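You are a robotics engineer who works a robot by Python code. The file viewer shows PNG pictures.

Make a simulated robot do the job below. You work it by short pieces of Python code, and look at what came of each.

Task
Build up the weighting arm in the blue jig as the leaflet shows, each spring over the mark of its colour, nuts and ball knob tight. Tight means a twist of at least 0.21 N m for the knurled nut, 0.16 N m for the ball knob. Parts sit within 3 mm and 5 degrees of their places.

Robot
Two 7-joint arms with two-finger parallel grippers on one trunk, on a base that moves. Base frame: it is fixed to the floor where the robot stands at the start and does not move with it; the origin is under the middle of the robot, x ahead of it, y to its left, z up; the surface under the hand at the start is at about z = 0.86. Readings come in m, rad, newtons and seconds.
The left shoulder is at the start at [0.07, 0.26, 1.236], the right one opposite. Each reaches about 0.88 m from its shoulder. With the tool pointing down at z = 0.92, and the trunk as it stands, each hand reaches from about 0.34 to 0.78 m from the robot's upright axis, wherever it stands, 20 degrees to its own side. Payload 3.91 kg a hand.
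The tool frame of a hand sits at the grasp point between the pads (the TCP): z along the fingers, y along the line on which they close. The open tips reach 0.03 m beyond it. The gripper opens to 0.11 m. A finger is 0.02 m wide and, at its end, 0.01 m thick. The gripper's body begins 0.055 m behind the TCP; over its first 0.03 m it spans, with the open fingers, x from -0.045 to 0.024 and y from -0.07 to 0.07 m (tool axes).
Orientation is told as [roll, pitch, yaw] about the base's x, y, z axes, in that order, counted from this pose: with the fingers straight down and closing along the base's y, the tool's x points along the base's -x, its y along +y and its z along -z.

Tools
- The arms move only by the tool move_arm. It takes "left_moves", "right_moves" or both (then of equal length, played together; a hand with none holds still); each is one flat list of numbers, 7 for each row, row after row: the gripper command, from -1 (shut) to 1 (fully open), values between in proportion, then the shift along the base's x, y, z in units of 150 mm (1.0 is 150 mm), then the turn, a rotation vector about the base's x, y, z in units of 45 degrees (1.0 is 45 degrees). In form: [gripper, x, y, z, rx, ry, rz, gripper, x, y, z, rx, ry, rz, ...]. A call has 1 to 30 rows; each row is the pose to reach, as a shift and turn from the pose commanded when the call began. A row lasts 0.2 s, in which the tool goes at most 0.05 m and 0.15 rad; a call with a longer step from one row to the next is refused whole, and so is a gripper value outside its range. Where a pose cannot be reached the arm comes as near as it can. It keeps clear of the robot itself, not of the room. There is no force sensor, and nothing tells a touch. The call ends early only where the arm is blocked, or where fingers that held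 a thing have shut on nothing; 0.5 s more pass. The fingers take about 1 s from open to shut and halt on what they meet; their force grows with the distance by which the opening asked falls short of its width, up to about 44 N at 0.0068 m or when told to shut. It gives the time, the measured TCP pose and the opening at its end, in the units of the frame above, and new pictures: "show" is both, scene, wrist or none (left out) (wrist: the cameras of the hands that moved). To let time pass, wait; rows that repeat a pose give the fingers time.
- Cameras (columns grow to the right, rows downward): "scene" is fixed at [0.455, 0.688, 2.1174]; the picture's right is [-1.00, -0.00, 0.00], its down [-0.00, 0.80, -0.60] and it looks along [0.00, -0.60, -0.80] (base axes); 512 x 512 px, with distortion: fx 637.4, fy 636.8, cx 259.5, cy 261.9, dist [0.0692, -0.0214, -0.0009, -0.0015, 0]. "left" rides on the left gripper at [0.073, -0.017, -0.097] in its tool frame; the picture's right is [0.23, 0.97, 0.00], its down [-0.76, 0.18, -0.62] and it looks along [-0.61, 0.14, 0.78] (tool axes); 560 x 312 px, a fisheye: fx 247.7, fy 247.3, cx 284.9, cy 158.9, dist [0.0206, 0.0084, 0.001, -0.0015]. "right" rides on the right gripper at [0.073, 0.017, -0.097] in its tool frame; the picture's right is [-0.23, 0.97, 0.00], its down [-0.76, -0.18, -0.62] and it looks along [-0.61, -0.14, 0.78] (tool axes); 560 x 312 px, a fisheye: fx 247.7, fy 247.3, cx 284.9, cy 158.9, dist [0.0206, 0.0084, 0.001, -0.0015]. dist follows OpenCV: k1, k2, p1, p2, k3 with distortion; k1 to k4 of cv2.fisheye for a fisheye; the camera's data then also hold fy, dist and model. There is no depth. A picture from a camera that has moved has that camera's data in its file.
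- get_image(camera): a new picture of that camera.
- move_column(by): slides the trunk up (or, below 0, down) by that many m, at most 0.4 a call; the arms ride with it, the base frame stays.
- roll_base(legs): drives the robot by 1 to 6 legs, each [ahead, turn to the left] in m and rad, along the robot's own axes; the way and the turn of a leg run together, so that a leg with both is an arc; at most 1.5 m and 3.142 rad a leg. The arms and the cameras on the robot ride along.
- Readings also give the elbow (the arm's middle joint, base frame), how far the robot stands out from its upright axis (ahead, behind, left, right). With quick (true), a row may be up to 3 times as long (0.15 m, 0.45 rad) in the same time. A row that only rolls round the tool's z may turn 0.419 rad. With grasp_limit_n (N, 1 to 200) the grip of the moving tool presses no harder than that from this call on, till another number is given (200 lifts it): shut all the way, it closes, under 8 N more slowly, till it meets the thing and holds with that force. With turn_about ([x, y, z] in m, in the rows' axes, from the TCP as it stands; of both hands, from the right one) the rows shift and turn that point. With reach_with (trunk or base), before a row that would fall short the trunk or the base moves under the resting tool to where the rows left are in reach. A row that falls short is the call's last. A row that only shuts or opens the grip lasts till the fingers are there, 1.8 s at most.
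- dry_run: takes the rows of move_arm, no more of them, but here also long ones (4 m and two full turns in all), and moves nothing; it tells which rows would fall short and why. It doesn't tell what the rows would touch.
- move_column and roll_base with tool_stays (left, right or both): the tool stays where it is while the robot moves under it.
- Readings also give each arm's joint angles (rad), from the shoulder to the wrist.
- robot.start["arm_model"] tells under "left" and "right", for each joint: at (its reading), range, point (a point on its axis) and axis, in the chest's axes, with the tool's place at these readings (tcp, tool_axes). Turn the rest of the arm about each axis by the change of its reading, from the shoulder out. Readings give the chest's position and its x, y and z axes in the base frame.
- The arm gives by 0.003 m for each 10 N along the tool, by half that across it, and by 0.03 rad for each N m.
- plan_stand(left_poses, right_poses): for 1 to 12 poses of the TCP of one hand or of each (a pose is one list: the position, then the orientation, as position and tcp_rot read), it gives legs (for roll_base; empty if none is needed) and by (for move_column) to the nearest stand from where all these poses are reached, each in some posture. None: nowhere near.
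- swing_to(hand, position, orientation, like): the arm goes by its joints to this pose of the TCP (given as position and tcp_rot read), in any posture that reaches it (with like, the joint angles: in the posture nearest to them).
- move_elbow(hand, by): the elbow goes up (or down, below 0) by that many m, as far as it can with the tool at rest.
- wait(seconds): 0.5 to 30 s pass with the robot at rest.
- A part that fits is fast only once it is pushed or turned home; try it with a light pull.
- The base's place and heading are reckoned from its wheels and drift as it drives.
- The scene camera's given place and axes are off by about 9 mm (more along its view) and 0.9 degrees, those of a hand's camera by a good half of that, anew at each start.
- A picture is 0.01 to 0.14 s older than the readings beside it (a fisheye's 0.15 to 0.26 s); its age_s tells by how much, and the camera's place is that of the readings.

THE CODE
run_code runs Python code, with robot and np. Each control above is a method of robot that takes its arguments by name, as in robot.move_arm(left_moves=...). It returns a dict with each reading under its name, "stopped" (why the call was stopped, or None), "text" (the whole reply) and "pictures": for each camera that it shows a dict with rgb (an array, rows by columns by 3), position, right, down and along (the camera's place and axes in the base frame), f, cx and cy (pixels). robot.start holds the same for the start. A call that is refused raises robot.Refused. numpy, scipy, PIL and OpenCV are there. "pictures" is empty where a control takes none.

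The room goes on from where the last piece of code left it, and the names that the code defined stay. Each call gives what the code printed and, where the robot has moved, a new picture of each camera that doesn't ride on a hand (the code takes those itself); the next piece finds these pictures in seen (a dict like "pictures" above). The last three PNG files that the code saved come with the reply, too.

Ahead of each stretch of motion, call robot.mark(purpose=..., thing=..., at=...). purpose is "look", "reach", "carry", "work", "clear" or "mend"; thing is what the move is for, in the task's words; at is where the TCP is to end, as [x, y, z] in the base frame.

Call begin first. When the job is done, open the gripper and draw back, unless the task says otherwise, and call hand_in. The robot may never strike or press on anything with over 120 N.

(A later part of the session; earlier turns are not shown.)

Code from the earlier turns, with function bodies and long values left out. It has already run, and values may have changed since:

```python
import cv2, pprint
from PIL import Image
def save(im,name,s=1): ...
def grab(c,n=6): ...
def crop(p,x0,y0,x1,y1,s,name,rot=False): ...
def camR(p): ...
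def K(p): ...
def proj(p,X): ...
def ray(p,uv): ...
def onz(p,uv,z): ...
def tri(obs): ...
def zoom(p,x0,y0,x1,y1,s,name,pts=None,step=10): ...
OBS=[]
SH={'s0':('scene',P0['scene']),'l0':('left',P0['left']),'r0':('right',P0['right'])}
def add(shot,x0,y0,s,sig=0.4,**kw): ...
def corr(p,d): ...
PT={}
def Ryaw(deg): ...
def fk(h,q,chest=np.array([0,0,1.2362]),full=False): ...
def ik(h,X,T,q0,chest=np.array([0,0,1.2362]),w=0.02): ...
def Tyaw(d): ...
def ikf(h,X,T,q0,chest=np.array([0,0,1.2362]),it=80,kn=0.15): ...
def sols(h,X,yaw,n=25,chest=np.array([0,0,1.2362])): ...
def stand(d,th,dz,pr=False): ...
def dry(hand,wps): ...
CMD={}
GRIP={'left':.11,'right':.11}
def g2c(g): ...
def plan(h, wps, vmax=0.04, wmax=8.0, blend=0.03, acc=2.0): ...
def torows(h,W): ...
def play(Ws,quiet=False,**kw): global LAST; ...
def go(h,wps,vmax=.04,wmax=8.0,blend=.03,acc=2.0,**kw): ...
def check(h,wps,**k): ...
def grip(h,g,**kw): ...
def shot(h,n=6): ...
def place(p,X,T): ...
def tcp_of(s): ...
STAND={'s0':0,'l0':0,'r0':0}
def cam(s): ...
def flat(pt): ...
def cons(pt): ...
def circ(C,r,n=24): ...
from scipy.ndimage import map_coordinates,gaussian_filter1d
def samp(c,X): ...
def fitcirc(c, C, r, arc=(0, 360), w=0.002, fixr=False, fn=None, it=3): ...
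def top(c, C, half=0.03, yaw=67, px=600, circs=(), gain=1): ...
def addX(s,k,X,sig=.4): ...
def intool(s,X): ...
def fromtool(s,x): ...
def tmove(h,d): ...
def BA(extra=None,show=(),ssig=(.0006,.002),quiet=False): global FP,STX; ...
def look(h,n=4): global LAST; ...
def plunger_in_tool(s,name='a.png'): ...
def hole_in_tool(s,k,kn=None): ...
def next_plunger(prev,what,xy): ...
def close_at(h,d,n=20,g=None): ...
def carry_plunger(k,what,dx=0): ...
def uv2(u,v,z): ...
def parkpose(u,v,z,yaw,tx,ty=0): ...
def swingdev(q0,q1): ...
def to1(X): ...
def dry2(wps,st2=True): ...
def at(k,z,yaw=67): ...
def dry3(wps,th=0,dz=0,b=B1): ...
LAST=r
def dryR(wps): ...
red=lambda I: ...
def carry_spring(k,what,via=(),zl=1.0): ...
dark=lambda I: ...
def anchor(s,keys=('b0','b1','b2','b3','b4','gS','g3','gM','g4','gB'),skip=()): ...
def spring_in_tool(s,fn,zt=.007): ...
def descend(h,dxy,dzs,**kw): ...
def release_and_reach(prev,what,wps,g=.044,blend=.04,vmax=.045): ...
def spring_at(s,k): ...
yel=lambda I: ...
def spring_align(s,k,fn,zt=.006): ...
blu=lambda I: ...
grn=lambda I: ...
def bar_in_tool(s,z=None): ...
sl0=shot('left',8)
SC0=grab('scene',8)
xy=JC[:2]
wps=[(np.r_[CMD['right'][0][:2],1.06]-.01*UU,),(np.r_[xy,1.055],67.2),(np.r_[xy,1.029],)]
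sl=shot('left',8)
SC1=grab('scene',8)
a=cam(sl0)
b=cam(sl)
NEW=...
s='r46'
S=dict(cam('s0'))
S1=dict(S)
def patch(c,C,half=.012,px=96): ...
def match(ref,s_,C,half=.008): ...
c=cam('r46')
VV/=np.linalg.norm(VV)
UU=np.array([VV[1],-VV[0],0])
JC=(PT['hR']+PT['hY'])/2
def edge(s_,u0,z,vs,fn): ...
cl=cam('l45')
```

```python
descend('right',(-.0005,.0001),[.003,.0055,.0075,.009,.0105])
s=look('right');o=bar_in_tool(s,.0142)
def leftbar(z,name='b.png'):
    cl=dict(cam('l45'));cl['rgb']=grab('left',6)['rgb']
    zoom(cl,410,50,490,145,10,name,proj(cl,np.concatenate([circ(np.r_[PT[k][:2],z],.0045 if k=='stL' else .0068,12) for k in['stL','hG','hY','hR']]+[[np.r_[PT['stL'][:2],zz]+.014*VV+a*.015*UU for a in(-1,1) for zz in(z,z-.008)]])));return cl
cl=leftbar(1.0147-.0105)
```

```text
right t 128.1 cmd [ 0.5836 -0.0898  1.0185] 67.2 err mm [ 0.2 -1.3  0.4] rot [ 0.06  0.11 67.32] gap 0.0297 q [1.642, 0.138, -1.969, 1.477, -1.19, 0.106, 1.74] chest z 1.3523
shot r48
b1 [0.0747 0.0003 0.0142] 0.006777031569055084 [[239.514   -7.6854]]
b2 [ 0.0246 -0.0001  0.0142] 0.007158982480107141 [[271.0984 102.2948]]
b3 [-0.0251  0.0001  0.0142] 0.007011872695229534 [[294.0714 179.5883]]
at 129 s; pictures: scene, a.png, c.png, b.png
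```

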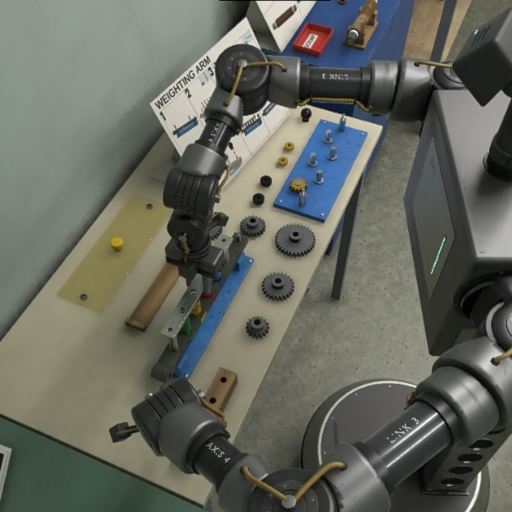

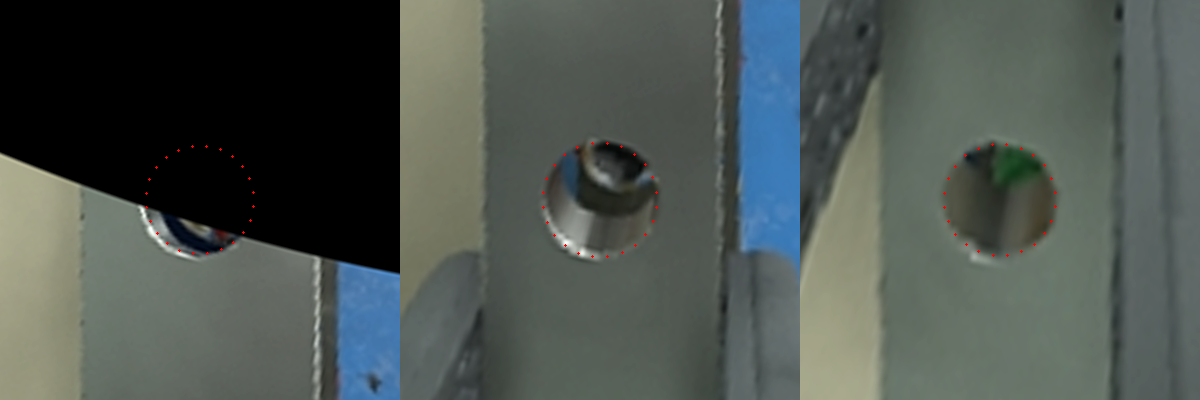

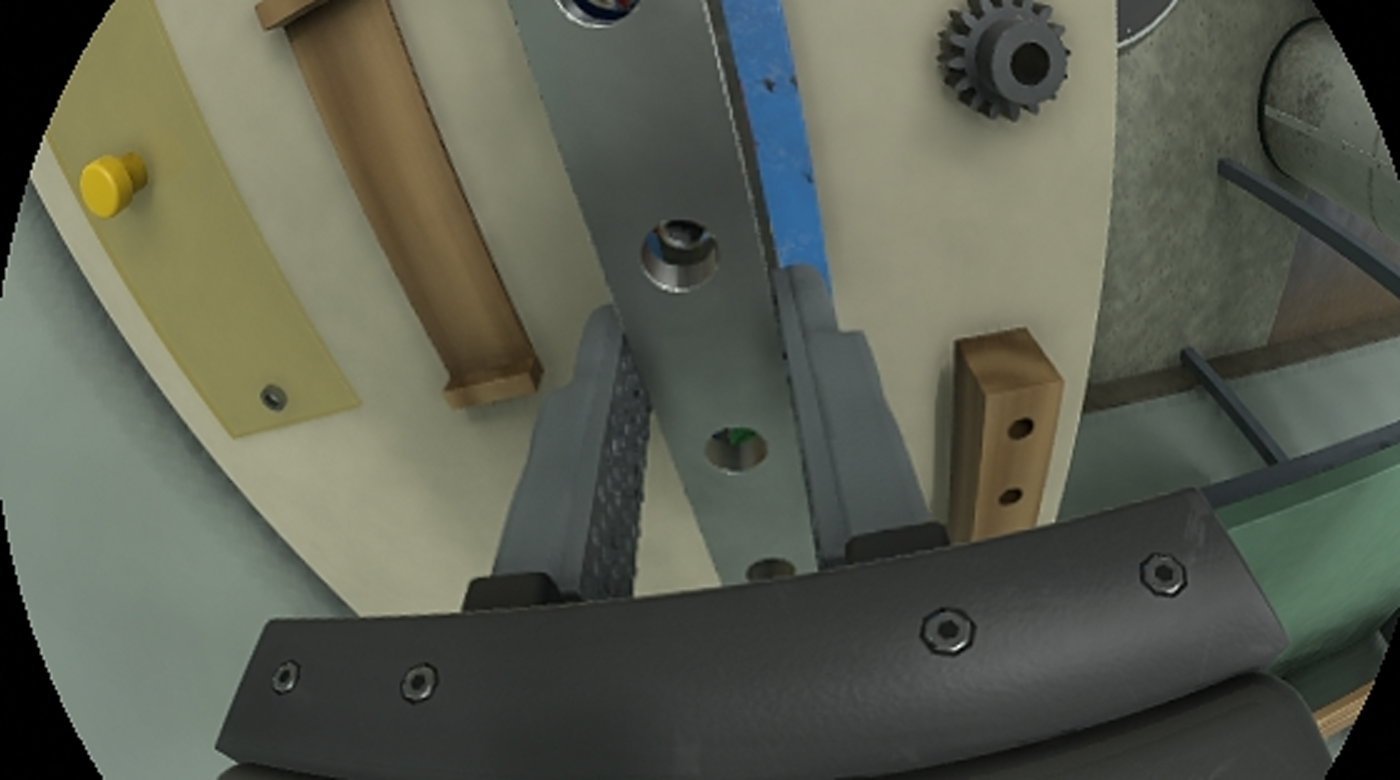

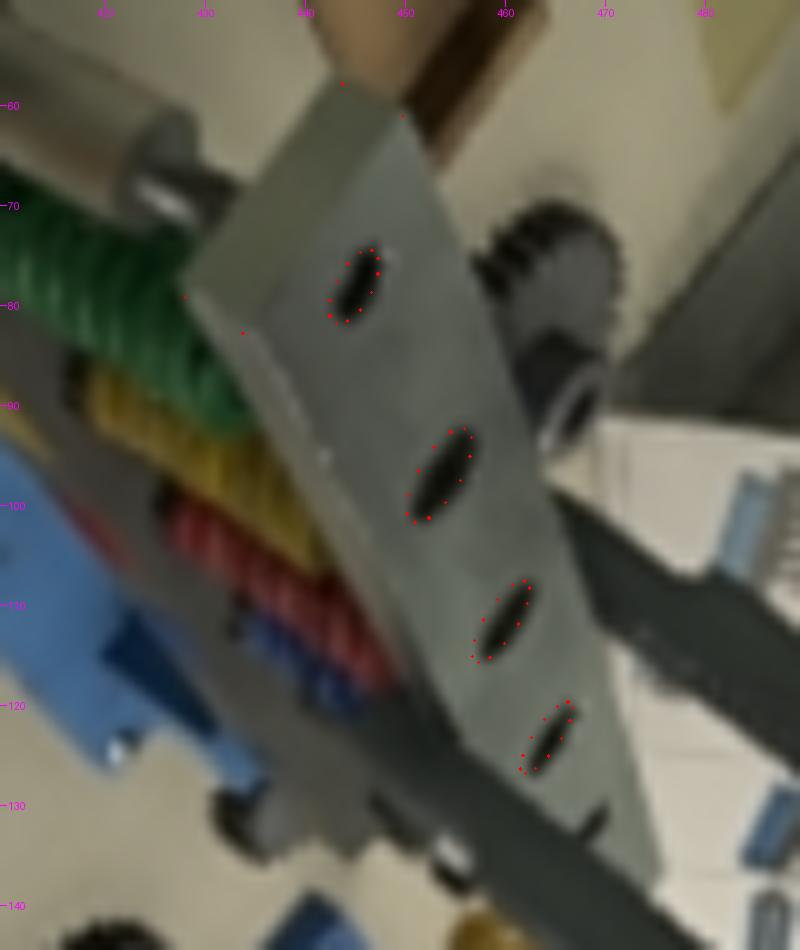

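```python
descend('right',(0,0),[.002,.0045,.0075,.011,.015,.0185,.021,.0228])
s=look('right');save(cam(s)['rgb'],'c.png',2)
cl=leftbar(.9825)
```

```text
right t 130.5 cmd [ 0.5836 -0.0898  0.9957] 67.2 err mm [-0.6  1.1  4.3] rot [ 0.    0.11 67.21] gap 0.0297 q [1.604, 0.129, -1.983, 1.449, -1.171, 0.082, 1.724] chest z 1.353
shot r49
at 131 s; pictures: scene, c.png, b.png
```

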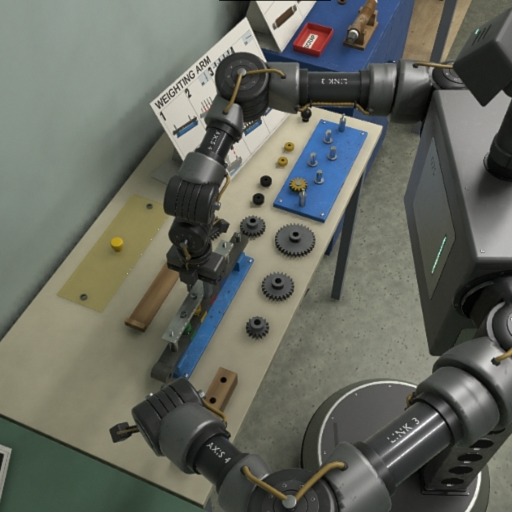

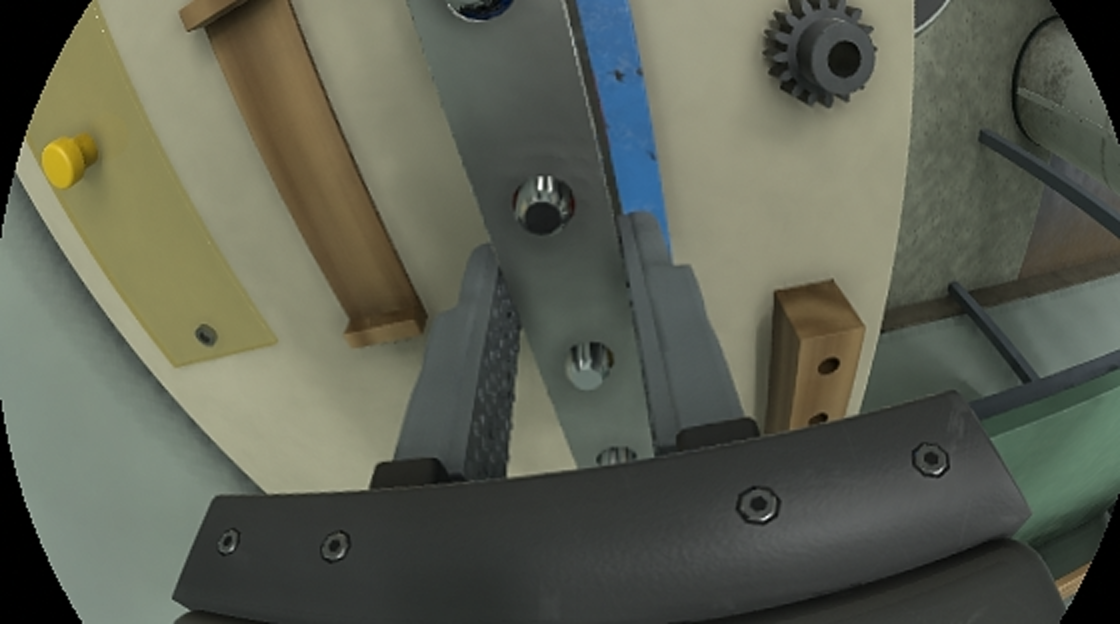

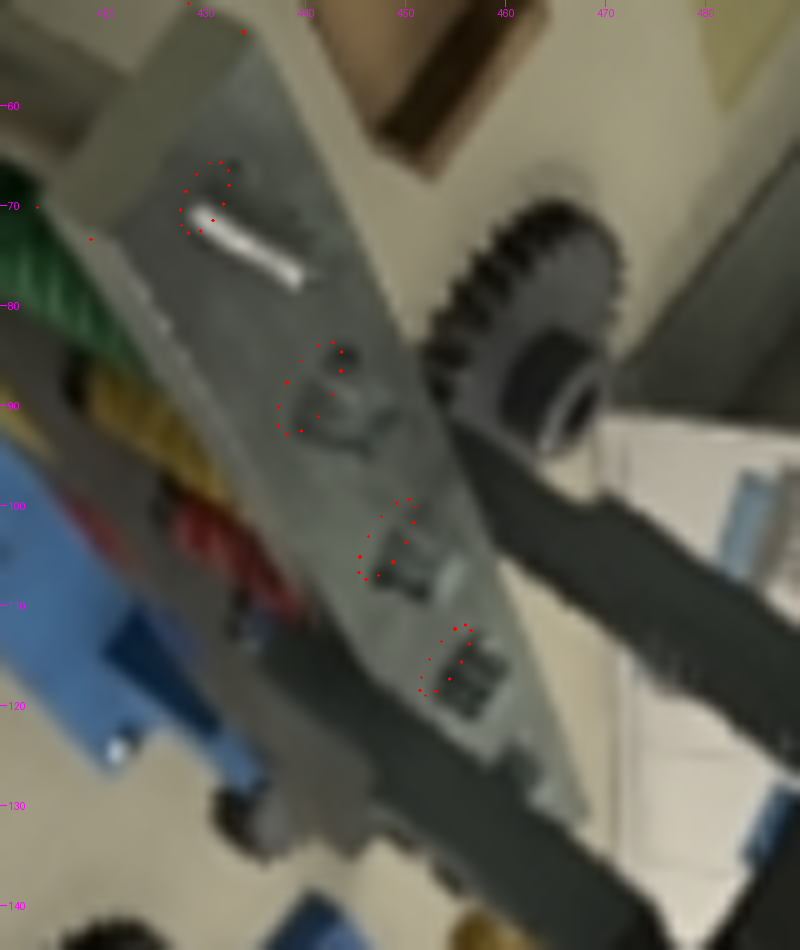

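```python
SC2=grab('scene',8);L2=cl
robot.mark(purpose='clear',thing='top bar',at=[*map(float,CMD['right'][0][:2]),1.06])
grip('right',.046)
s=look('right');save(cam(s)['rgb'],'c.png',2);print(LAST['right_position'])
cl=leftbar(.9825);SC3=grab('scene',8)
ims=[]
for p in(SC2,SC3):
    S1['rgb']=p['rgb'];zoom(S1,155,225,250,360,7,'a.png',proj(S,[np.r_[PT[k][:2],.9825]+a*.014*VV+b*.015*UU for k,a in[('stL',1),('stR',-1)] for b in(-1,1)]));ims.append(np.array(Image.open('a.png')))
save(np.hstack(ims),'a.png')
```

```text
right t 132.6 cmd [ 0.5836 -0.0898  0.9957] 67.2 err mm [-0.6  0.  -0.2] rot [ 0.    0.11 67.21] gap 0.0457 q [1.597, 0.127, -1.984, 1.443, -1.168, 0.079, 1.721] chest z 1.3529
shot r50
[0.583, -0.0897, 0.9954]
at 133 s; pictures: scene, c.png, b.png, a.png
```

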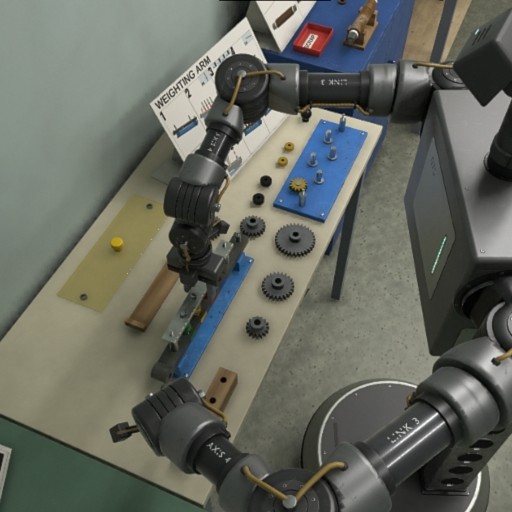

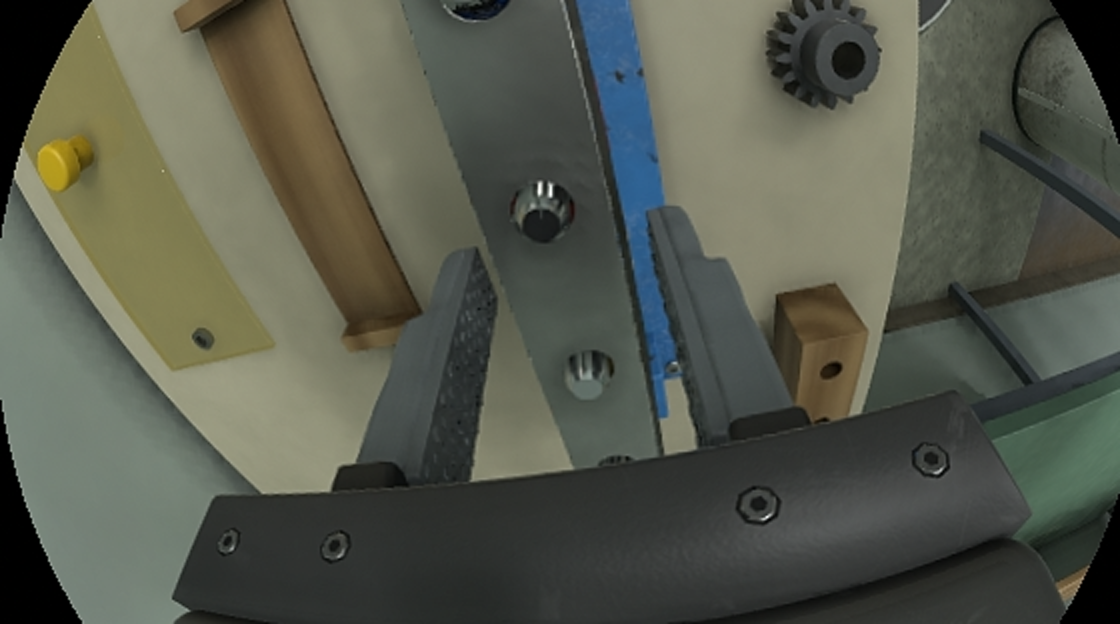

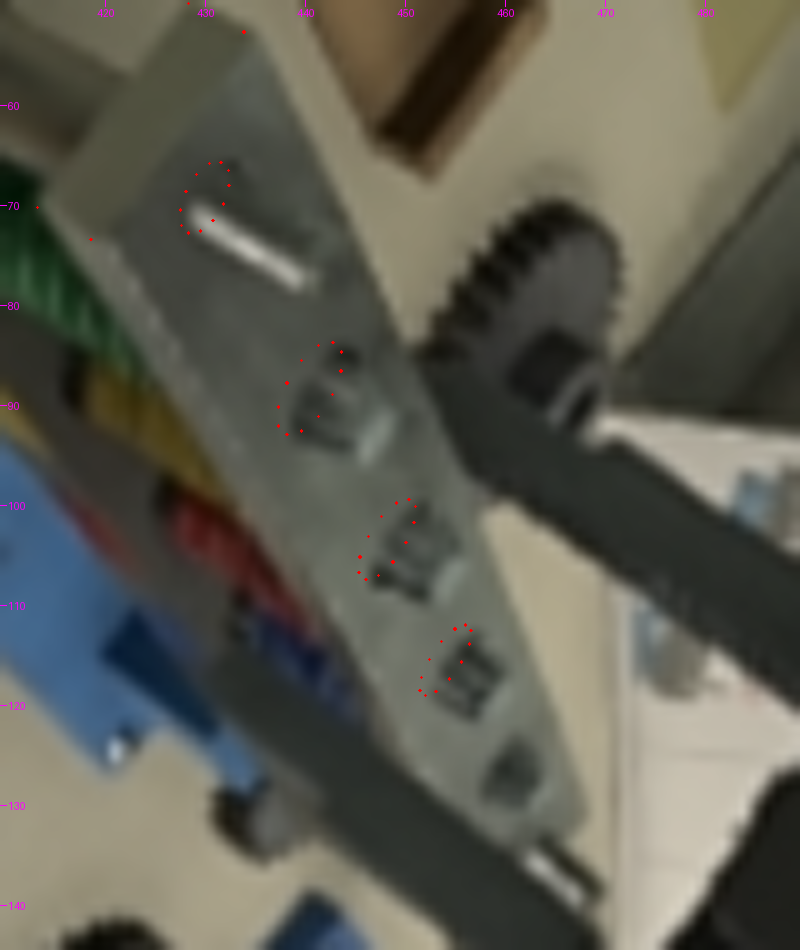

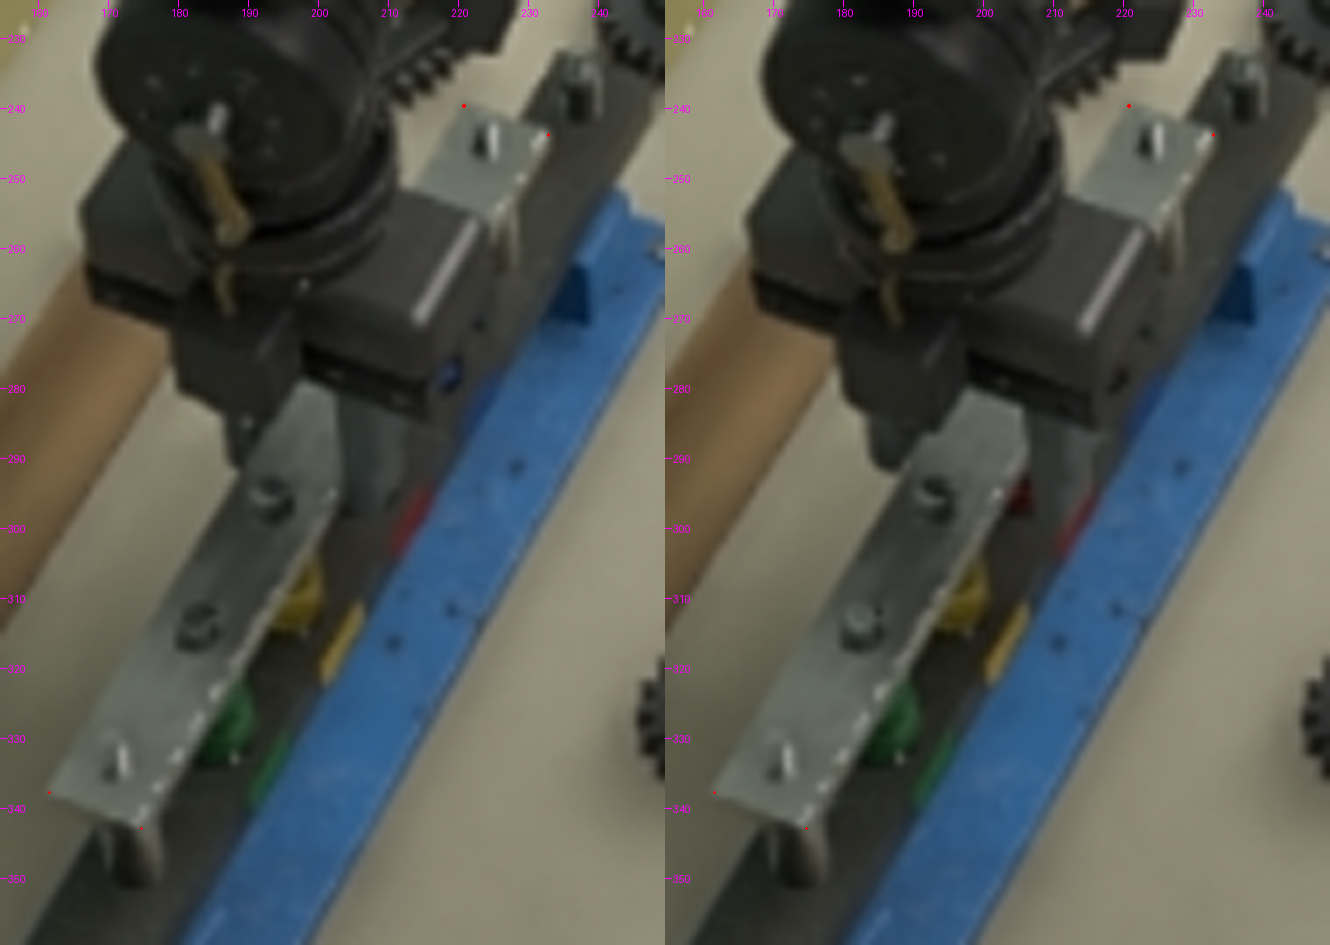

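```python
xy=PT['nB'][:2]+[.0005,0];X=CMD['right'][0]
wps=[(np.r_[X[:2],1.04],67.2),(np.r_[X[:2],1.075],72),(np.r_[xy,1.0],232,.042),(np.r_[xy,.935],247,.042),(np.r_[xy,.895],247,.040)]
kw=dict(blend=[.005,.025,.04,.005],vmax=.04,wmax=8.4)
assert check('right',wps,**kw)
robot.mark(purpose='reach',thing='first knurled nut',at=[*map(float,xy),0.894])
go('right',wps,**kw)
s=look('right');c=cam(s)
brass=lambda I:I[...,2]-I[...,0]
def nut_in_tool(s,z=None,k=None,name='a.png'):
    c=cam(s);C0=PT[k] if k else fromtool(s,[0,0,z])
    C,r,E=fitcirc(c,C0,.013,arc=(125,235),fn=brass,w=.003,fixr=True);print('rim',intool(s,C),r)
    C2,r2,E=fitcirc(c,C0,.0042,fn=dark,w=.0025);print('bore',intool(s,C2),r2)
    zoom(c,220,80,350,190,7,name,proj(c,np.r_[circ(C2,r),circ(C2,r2),circ(C2-[0,0,.010],r)]));return intool(s,C2),C2
d,C=nut_in_tool(s,k='nB');save(c['rgb'],'c.png',2)
```

```text
26 every row is in reach
right t 138.8 cmd [ 0.396  -0.5934  0.895 ] 247.0 err mm [-1.4  2.1 -1.5] rot [  -0.23    0.23 -112.93] gap 0.0397 q [1.449, 1.316, -2.194, 1.616, -0.829, -0.058, -2.457] chest z 1.3515
shot r51
rim [-0.0018  0.0007  0.0187] 0.013000013655142731
bore [-0.0011  0.001   0.0187] 0.004278164987403115
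at 139 s; pictures: scene, a.png, c.png
```

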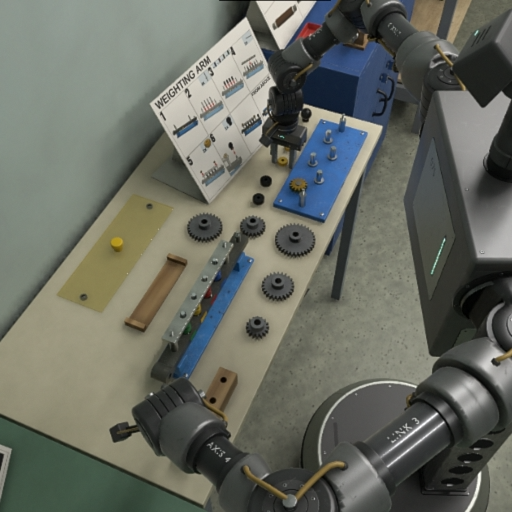

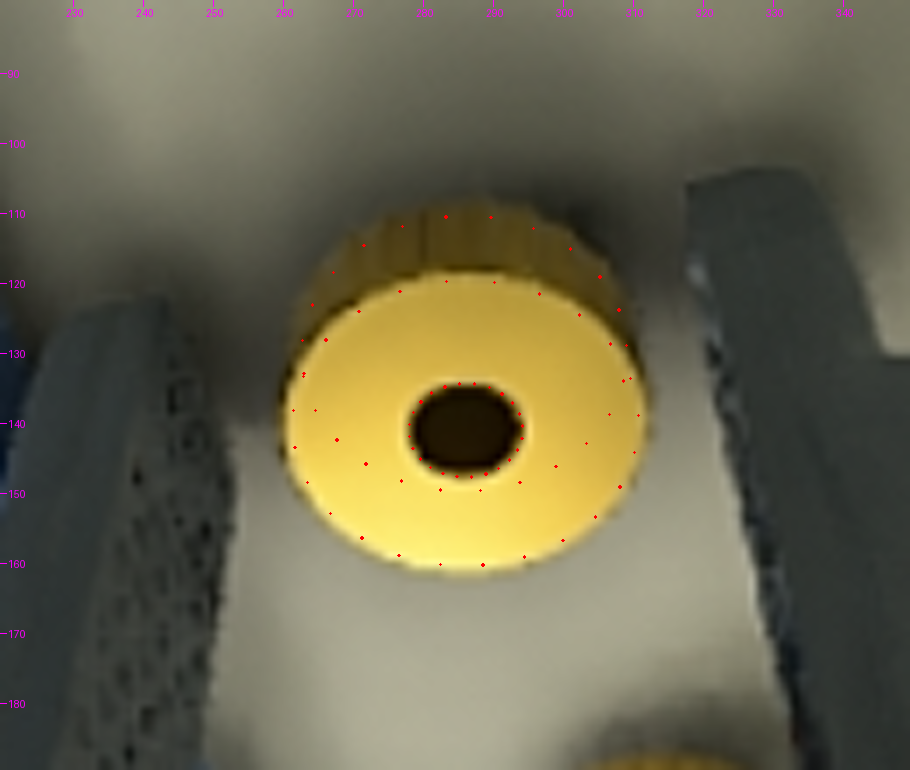

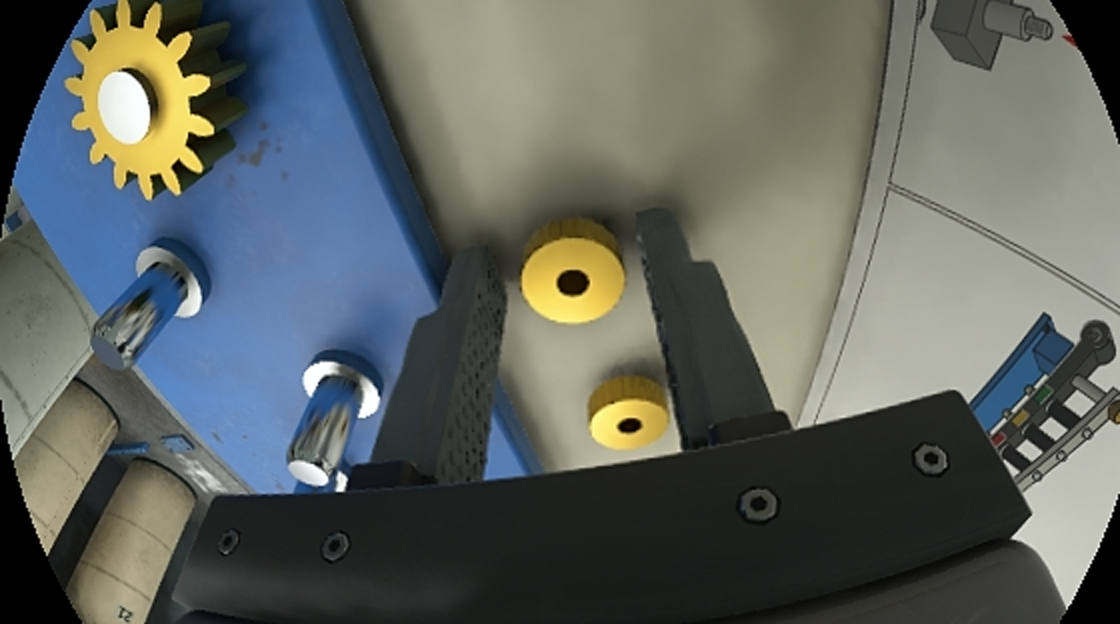

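```python
addX(s,'nB',C,.3);C,r,E=fitcirc(c,PT['nA'],.0042,fn=dark,w=.0025);addX(s,'nA',C,.3);print(C-PT['nA']);add(s,0,0,2,sig=.6,bg=(124,106))
BA(cons,['nA','nB','stL','stR'],quiet=True)
d=intool(s,PT['nB']);print(d)
close_at('right',[d[0],d[1],0],30)
xy=PT['stL'][:2];X=CMD['right'][0]
wps=[(np.r_[X[:2],.93],247),(np.r_[X[:2],1.0],250),(np.array([.47,-.33,1.075]),280),(np.r_[xy,1.075],322),(np.r_[xy,1.040],322)]
kw=dict(blend=[.005,.04,.1,.025],vmax=.04,wmax=8.4)
assert check('right',wps,**kw)
robot.mark(purpose='carry',thing='first knurled nut to the stud at the hinge end',at=[*map(float,xy),1.034])
go('right',wps,**kw)
s=look('right');c=cam(s);d,C=nut_in_tool(s,d[2])
zoom(c,0,0,560,312,2.5,'c.png',proj(c,[PT[k] for k in['w1','w2','w3','w4','gS','jL','sp1']]),step=50)
def leftview(pts=None,name='b.png',box=(415,45,475,105),sc=12):
    cl=dict(cam('l45'));cl['rgb']=grab('left',6)['rgb'];zoom(cl,*box,sc,name,None if pts is None else proj(cl,pts));return cl
cl=leftview(np.r_[circ(np.r_[xy,C[2]],.014),circ(np.r_[xy,C[2]],.0042,12),circ(PT['stL'],.0033,12)])
```

```text
[ 0.     -0.0002  0.    ]
cost 63.6 522 FP [-0.0003  0.0009 -0.0002] stand [-0.0002  0.0015  0.003   0.0006 -0.0005 -0.0028]
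left [ 0.0014  0.0023  0.0015  0.0066  0.0007 -0.0001] [0.0003 0.0005 0.0008 0.0016 0.0016 0.0014]
right [-0.0003 -0.0039  0.0079 -0.0038  0.0067  0.0071] [0.0003 0.0005 0.0007 0.0015 0.0014 0.0011]
r46 [-0.3 -0.5 -0.3 -0.7  0.7  0.3] 
r51 [-0.1 -0.  -0.2  0.  -0.1  0.3] 
nA [ 0.3764 -0.6527  0.8756] [0.4 0.5 0.9]
nB [ 0.3955 -0.5934  0.8756] [0.4 0.4 0.9]
stL [0.6317 0.0249 0.9997] [0.5 0.4 0.9]
stR [ 0.5347 -0.2055  0.9997] [0.4 0.4 1. ]
[-0.001   0.001   0.0185]
right t 140.1 cmd [ 0.3965 -0.5946  0.895 ] 247.0 err mm [-0.7  0.4 -0.2] rot [  -0.23    0.23 -112.93] gap 0.0265 q [1.452, 1.316, -2.192, 1.609, -0.834, -0.052, -2.461] chest z 1.3515
22 every row is in reach
right t 145.1 cmd [0.6317 0.0249 1.04  ] 322.0 err mm [0.5 0.2 0.9] rot [ -0.17   0.06 -38.16] gap 0.0264 q [1.677, -0.269, -2.15, 0.913, -1.133, 0.445, -2.796] chest z 1.3553
shot r52
rim [0.0005 0.0001 0.0185] 0.01300001255020368
bore [0.0006 0.0001 0.0185] 0.004268628170146923
at 146 s; pictures: scene, a.png, c.png, b.png
```

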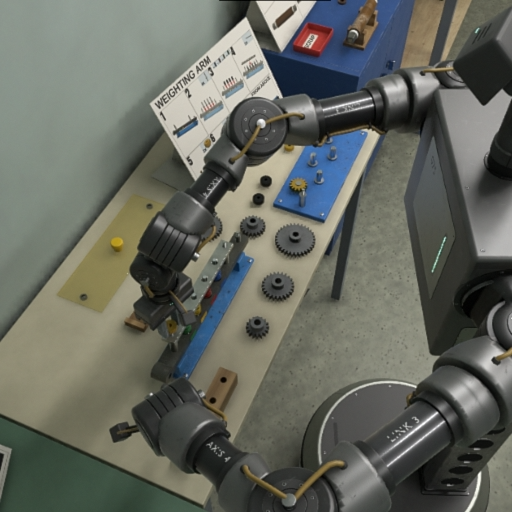

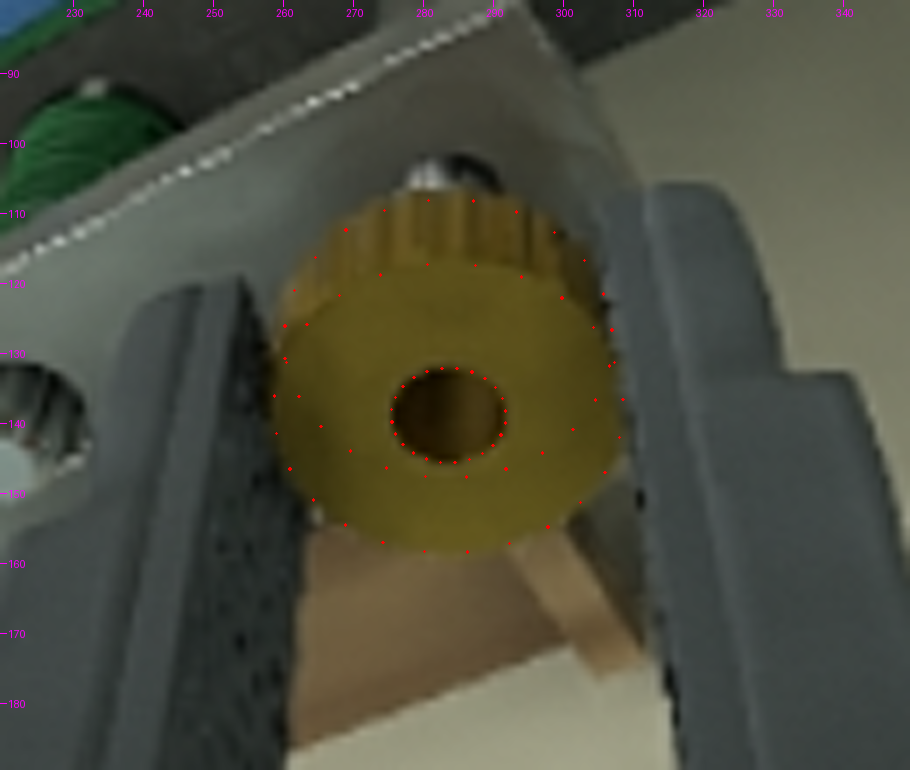

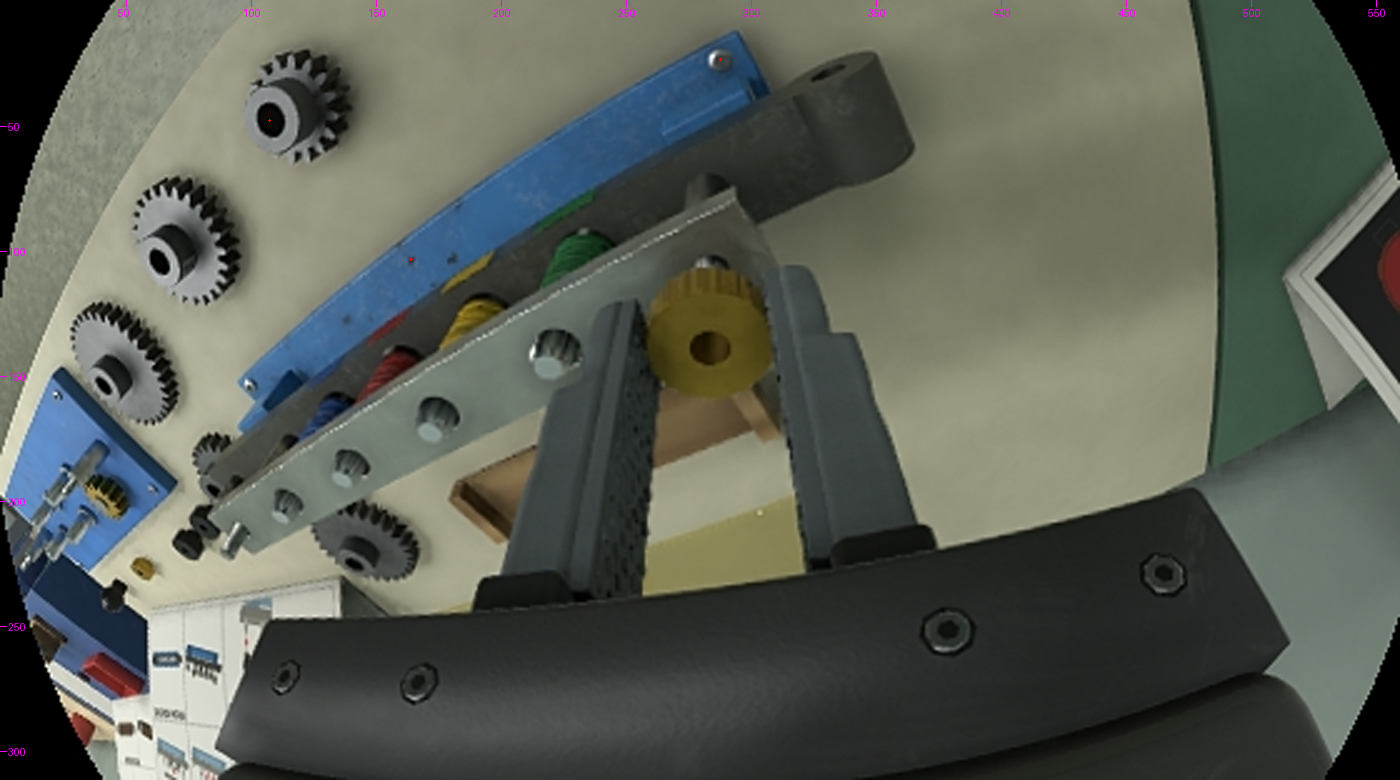

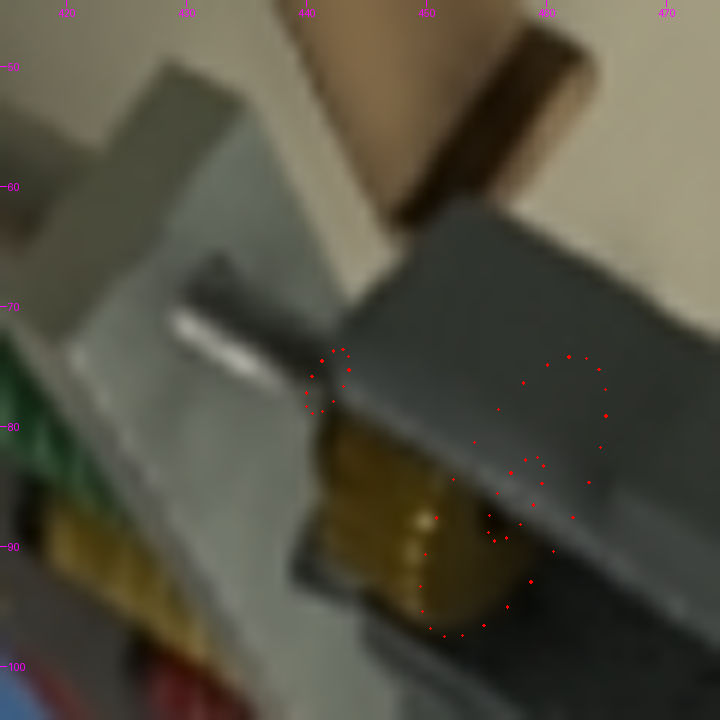

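```python
s='r52';anchor(s,('gS','g3','gB'));c=cam(s)
X,q=match('r46',s,PT['sp1'],.006);print(X-PT['sp1'],q);addX(s,'sp1',X,.3)
add(s,0,0,2.5,sig=.5,jL=(720,60),jR=(249,384))
BA(cons,['stL','stR'],quiet=True);c=cam(s)
print('stud',intool(s,PT['stL']))
ZB=.9845
ims=[]
for k in['stL','hG','stR']:
    C=np.r_[PT[k][:2],ZB];e=[C+a*.015*UU+t*VV for a in(-1,1) for t in np.linspace(-.014,.014,8)]
    ims.append(top(c,C,.022,322,500,circs=[circ(C,.0045 if k[0]=='s' else .0068),np.array(e),circ(np.r_[C[:2],.9925 if k=='hG' else .9997],.0038)],gain=1.3))
save(np.hstack(ims),'a.png')
for z in[.0175,.0185,.0195]:
    C2,r2,E=fitcirc(c,fromtool(s,[0,0,z]),.0042,fn=dark,w=.0025);C,r,E=fitcirc(c,C2,.0138,arc=(125,235),fn=lambda I:I[...,2],w=.001,fixr=True);print(z,intool(s,C2),r2,np.linalg.norm(E-C2,axis=1).mean())
c=cam('r51');C,r,E=fitcirc(c,PT['nB'],.0138,fn=brass,w=.001);print(r,intool('r51',C))
```

```text
gS [0.6 0.6] r8.0 True; g3 [0.8 0.8] r8.0 True; gB [0.5 1.4] r7.8 True
[ 0.     -0.0004  0.    ] 0.97648174
cost 64.8 534 FP [-0.0003  0.0009 -0.0002] stand [-0.0002  0.0015  0.003   0.0006 -0.0005 -0.0028]
left [ 0.0014  0.0023  0.0016  0.0065  0.0005 -0.0002] [0.0003 0.0005 0.0008 0.0016 0.0016 0.0014]
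right [-0.0003 -0.0039  0.0079 -0.0038  0.0065  0.0069] [0.0002 0.0005 0.0007 0.0015 0.0013 0.001 ]
r51 [-0.1 -0.1 -0.2  0.  -0.1  0.3] 
r52 [-0.   0.1  0.3 -0.3  0.8  0.6] 
stL [0.6317 0.0249 0.9997] [0.4 0.3 0.9]
stR [ 0.5347 -0.2055  0.9997] [0.3 0.3 0.9]
stud [-0.0004 -0.0006  0.0406]
0.0175 [0.0013 0.0002 0.0175] 0.004230896852747484 0.013033693433337237
0.0185 [0.0007 0.0001 0.0185] 0.004270172526853327 0.013202125384459567
0.0195 [-0.     -0.0001  0.0195] 0.004308528327388989 0.013244025141715837
0.013574919602768687 [-0.0009  0.001   0.0185]
at 146 s; pictures: a.png
```

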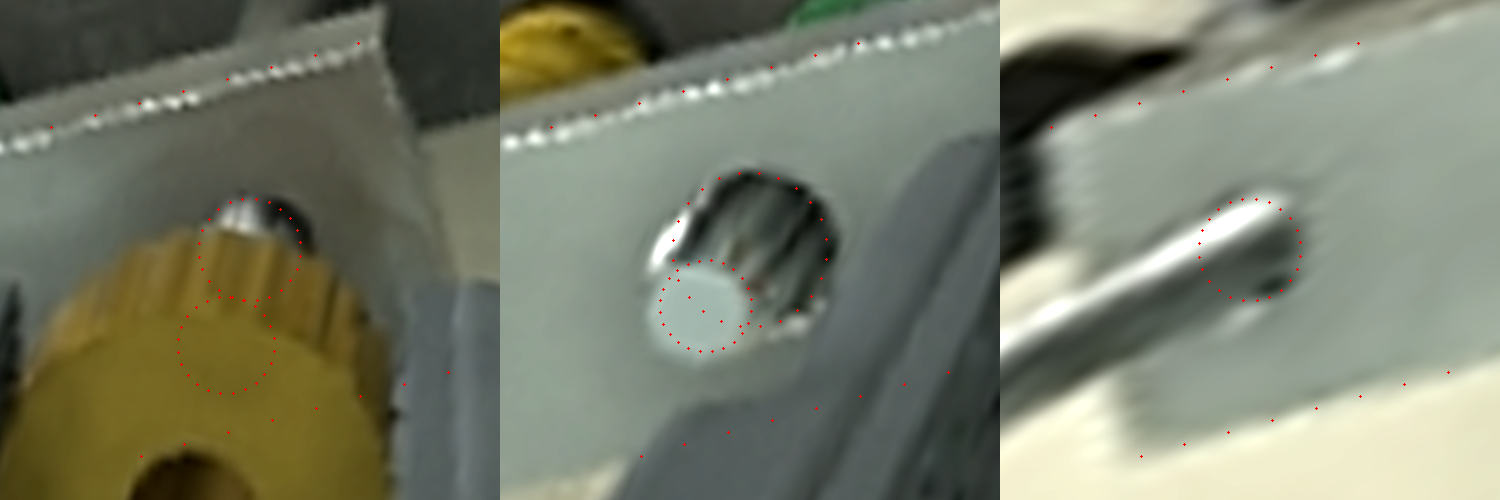

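```python
descend('right',(-.0009,-.0005),[.003,.0055,.0075,.009])
s=look('right');c=cam(s);d,C=nut_in_tool(s,.0186);print(LAST['right_position'])
cl=leftview(np.r_[circ(np.r_[PT['stL'][:2],C[2]],.0136),circ(np.r_[PT['stL'][:2],C[2]],.0042,12)]);print(C)
```

```text
right t 146.6 cmd [0.6321 0.0239 1.031 ] 322.0 err mm [-0.4  1.5  1.4] rot [ -0.17   0.17 -38.16] gap 0.0264 q [1.662, -0.267, -2.157, 0.908, -1.121, 0.438, -2.8] chest z 1.3552
shot r53
rim [ 0.0003 -0.0001  0.0186] 0.013000014213478137
bore [0.0006 0.0001 0.0186] 0.004250042884386038
[0.6316, 0.0254, 1.0324]
[0.6316 0.025  1.0131]
at 147 s; pictures: scene, a.png, b.png
```

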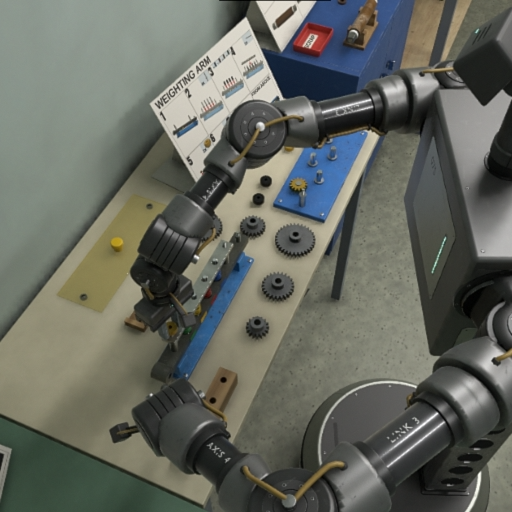

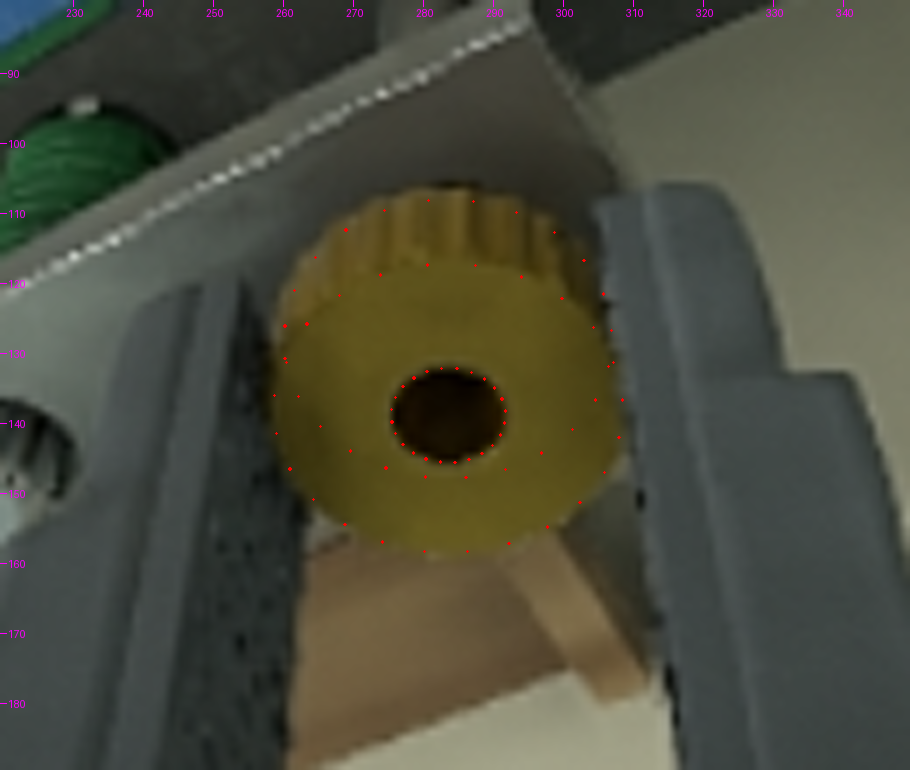

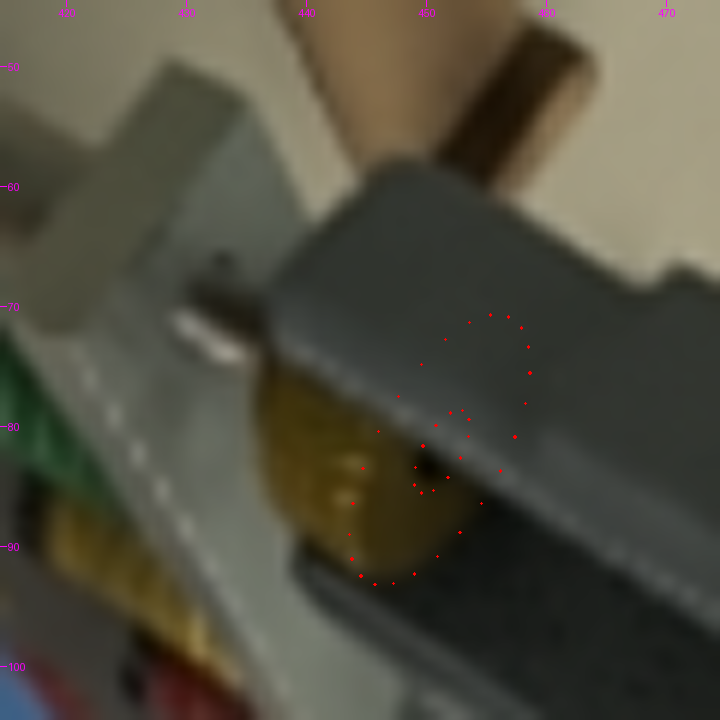

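```python
def turnrows(h,yaw,X=None,g=None,wmax=23.5,lead=0):
    y0=CMD[h][1];X0=CMD[h][0];X=X0 if X is None else np.asarray(X);n=int(np.ceil(abs(yaw-y0)/wmax+1))
    v=np.ones(n);v[0]=v[-1]=.5;t=np.cumsum(v)/v.sum();tx=t if not lead else np.minimum(1,t*lead)
    return np.array([np.r_[X0+(X-X0)*b,y0+(yaw-y0)*a,GRIP[h] if g is None else g] for a,b in zip(t,tx)])
CEN=PT['stL'][:2]-[0,.0004]
W=turnrows('right',0,np.r_[CEN+[.0004,0],1.0275])
t=robot.dry_run(right_moves=torows('right',W))['text'];print(len(W),t);assert 'every row' in t
robot.mark(purpose='work',thing='first knurled nut: screw it down',at=[*map(float,CEN),1.019])
play({'right':W})
s=look('right');c=cam(s);d,C=nut_in_tool(s,.0186);print(LAST['right_position'],C)
cl=leftview(np.r_[circ(np.r_[PT['stL'][:2],C[2]],.0136),circ(np.r_[PT['stL'][:2],C[2]],.0042,12)]);save(c['rgb'],'c.png',2)
```

```text
15 every row is in reach
right t 150.6 cmd [0.6321 0.0245 1.0275] 0.0 err mm [-0.4  0.7 -0.2] rot [ 0.23  0.11 -0.46] gap 0.0264 q [1.539, -0.25, -1.868, 0.756, -1.344, 0.192, 2.609] chest z 1.3588
shot r54
rim [ 0.0005 -0.0001  0.0186] 0.013000017272680148
bore [0.0006 0.0001 0.0186] 0.0042663970044452305
[0.6317, 0.0251, 1.0273] [0.6311 0.0249 1.0087]
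at 151 s; pictures: scene, a.png, b.png, c.png
```

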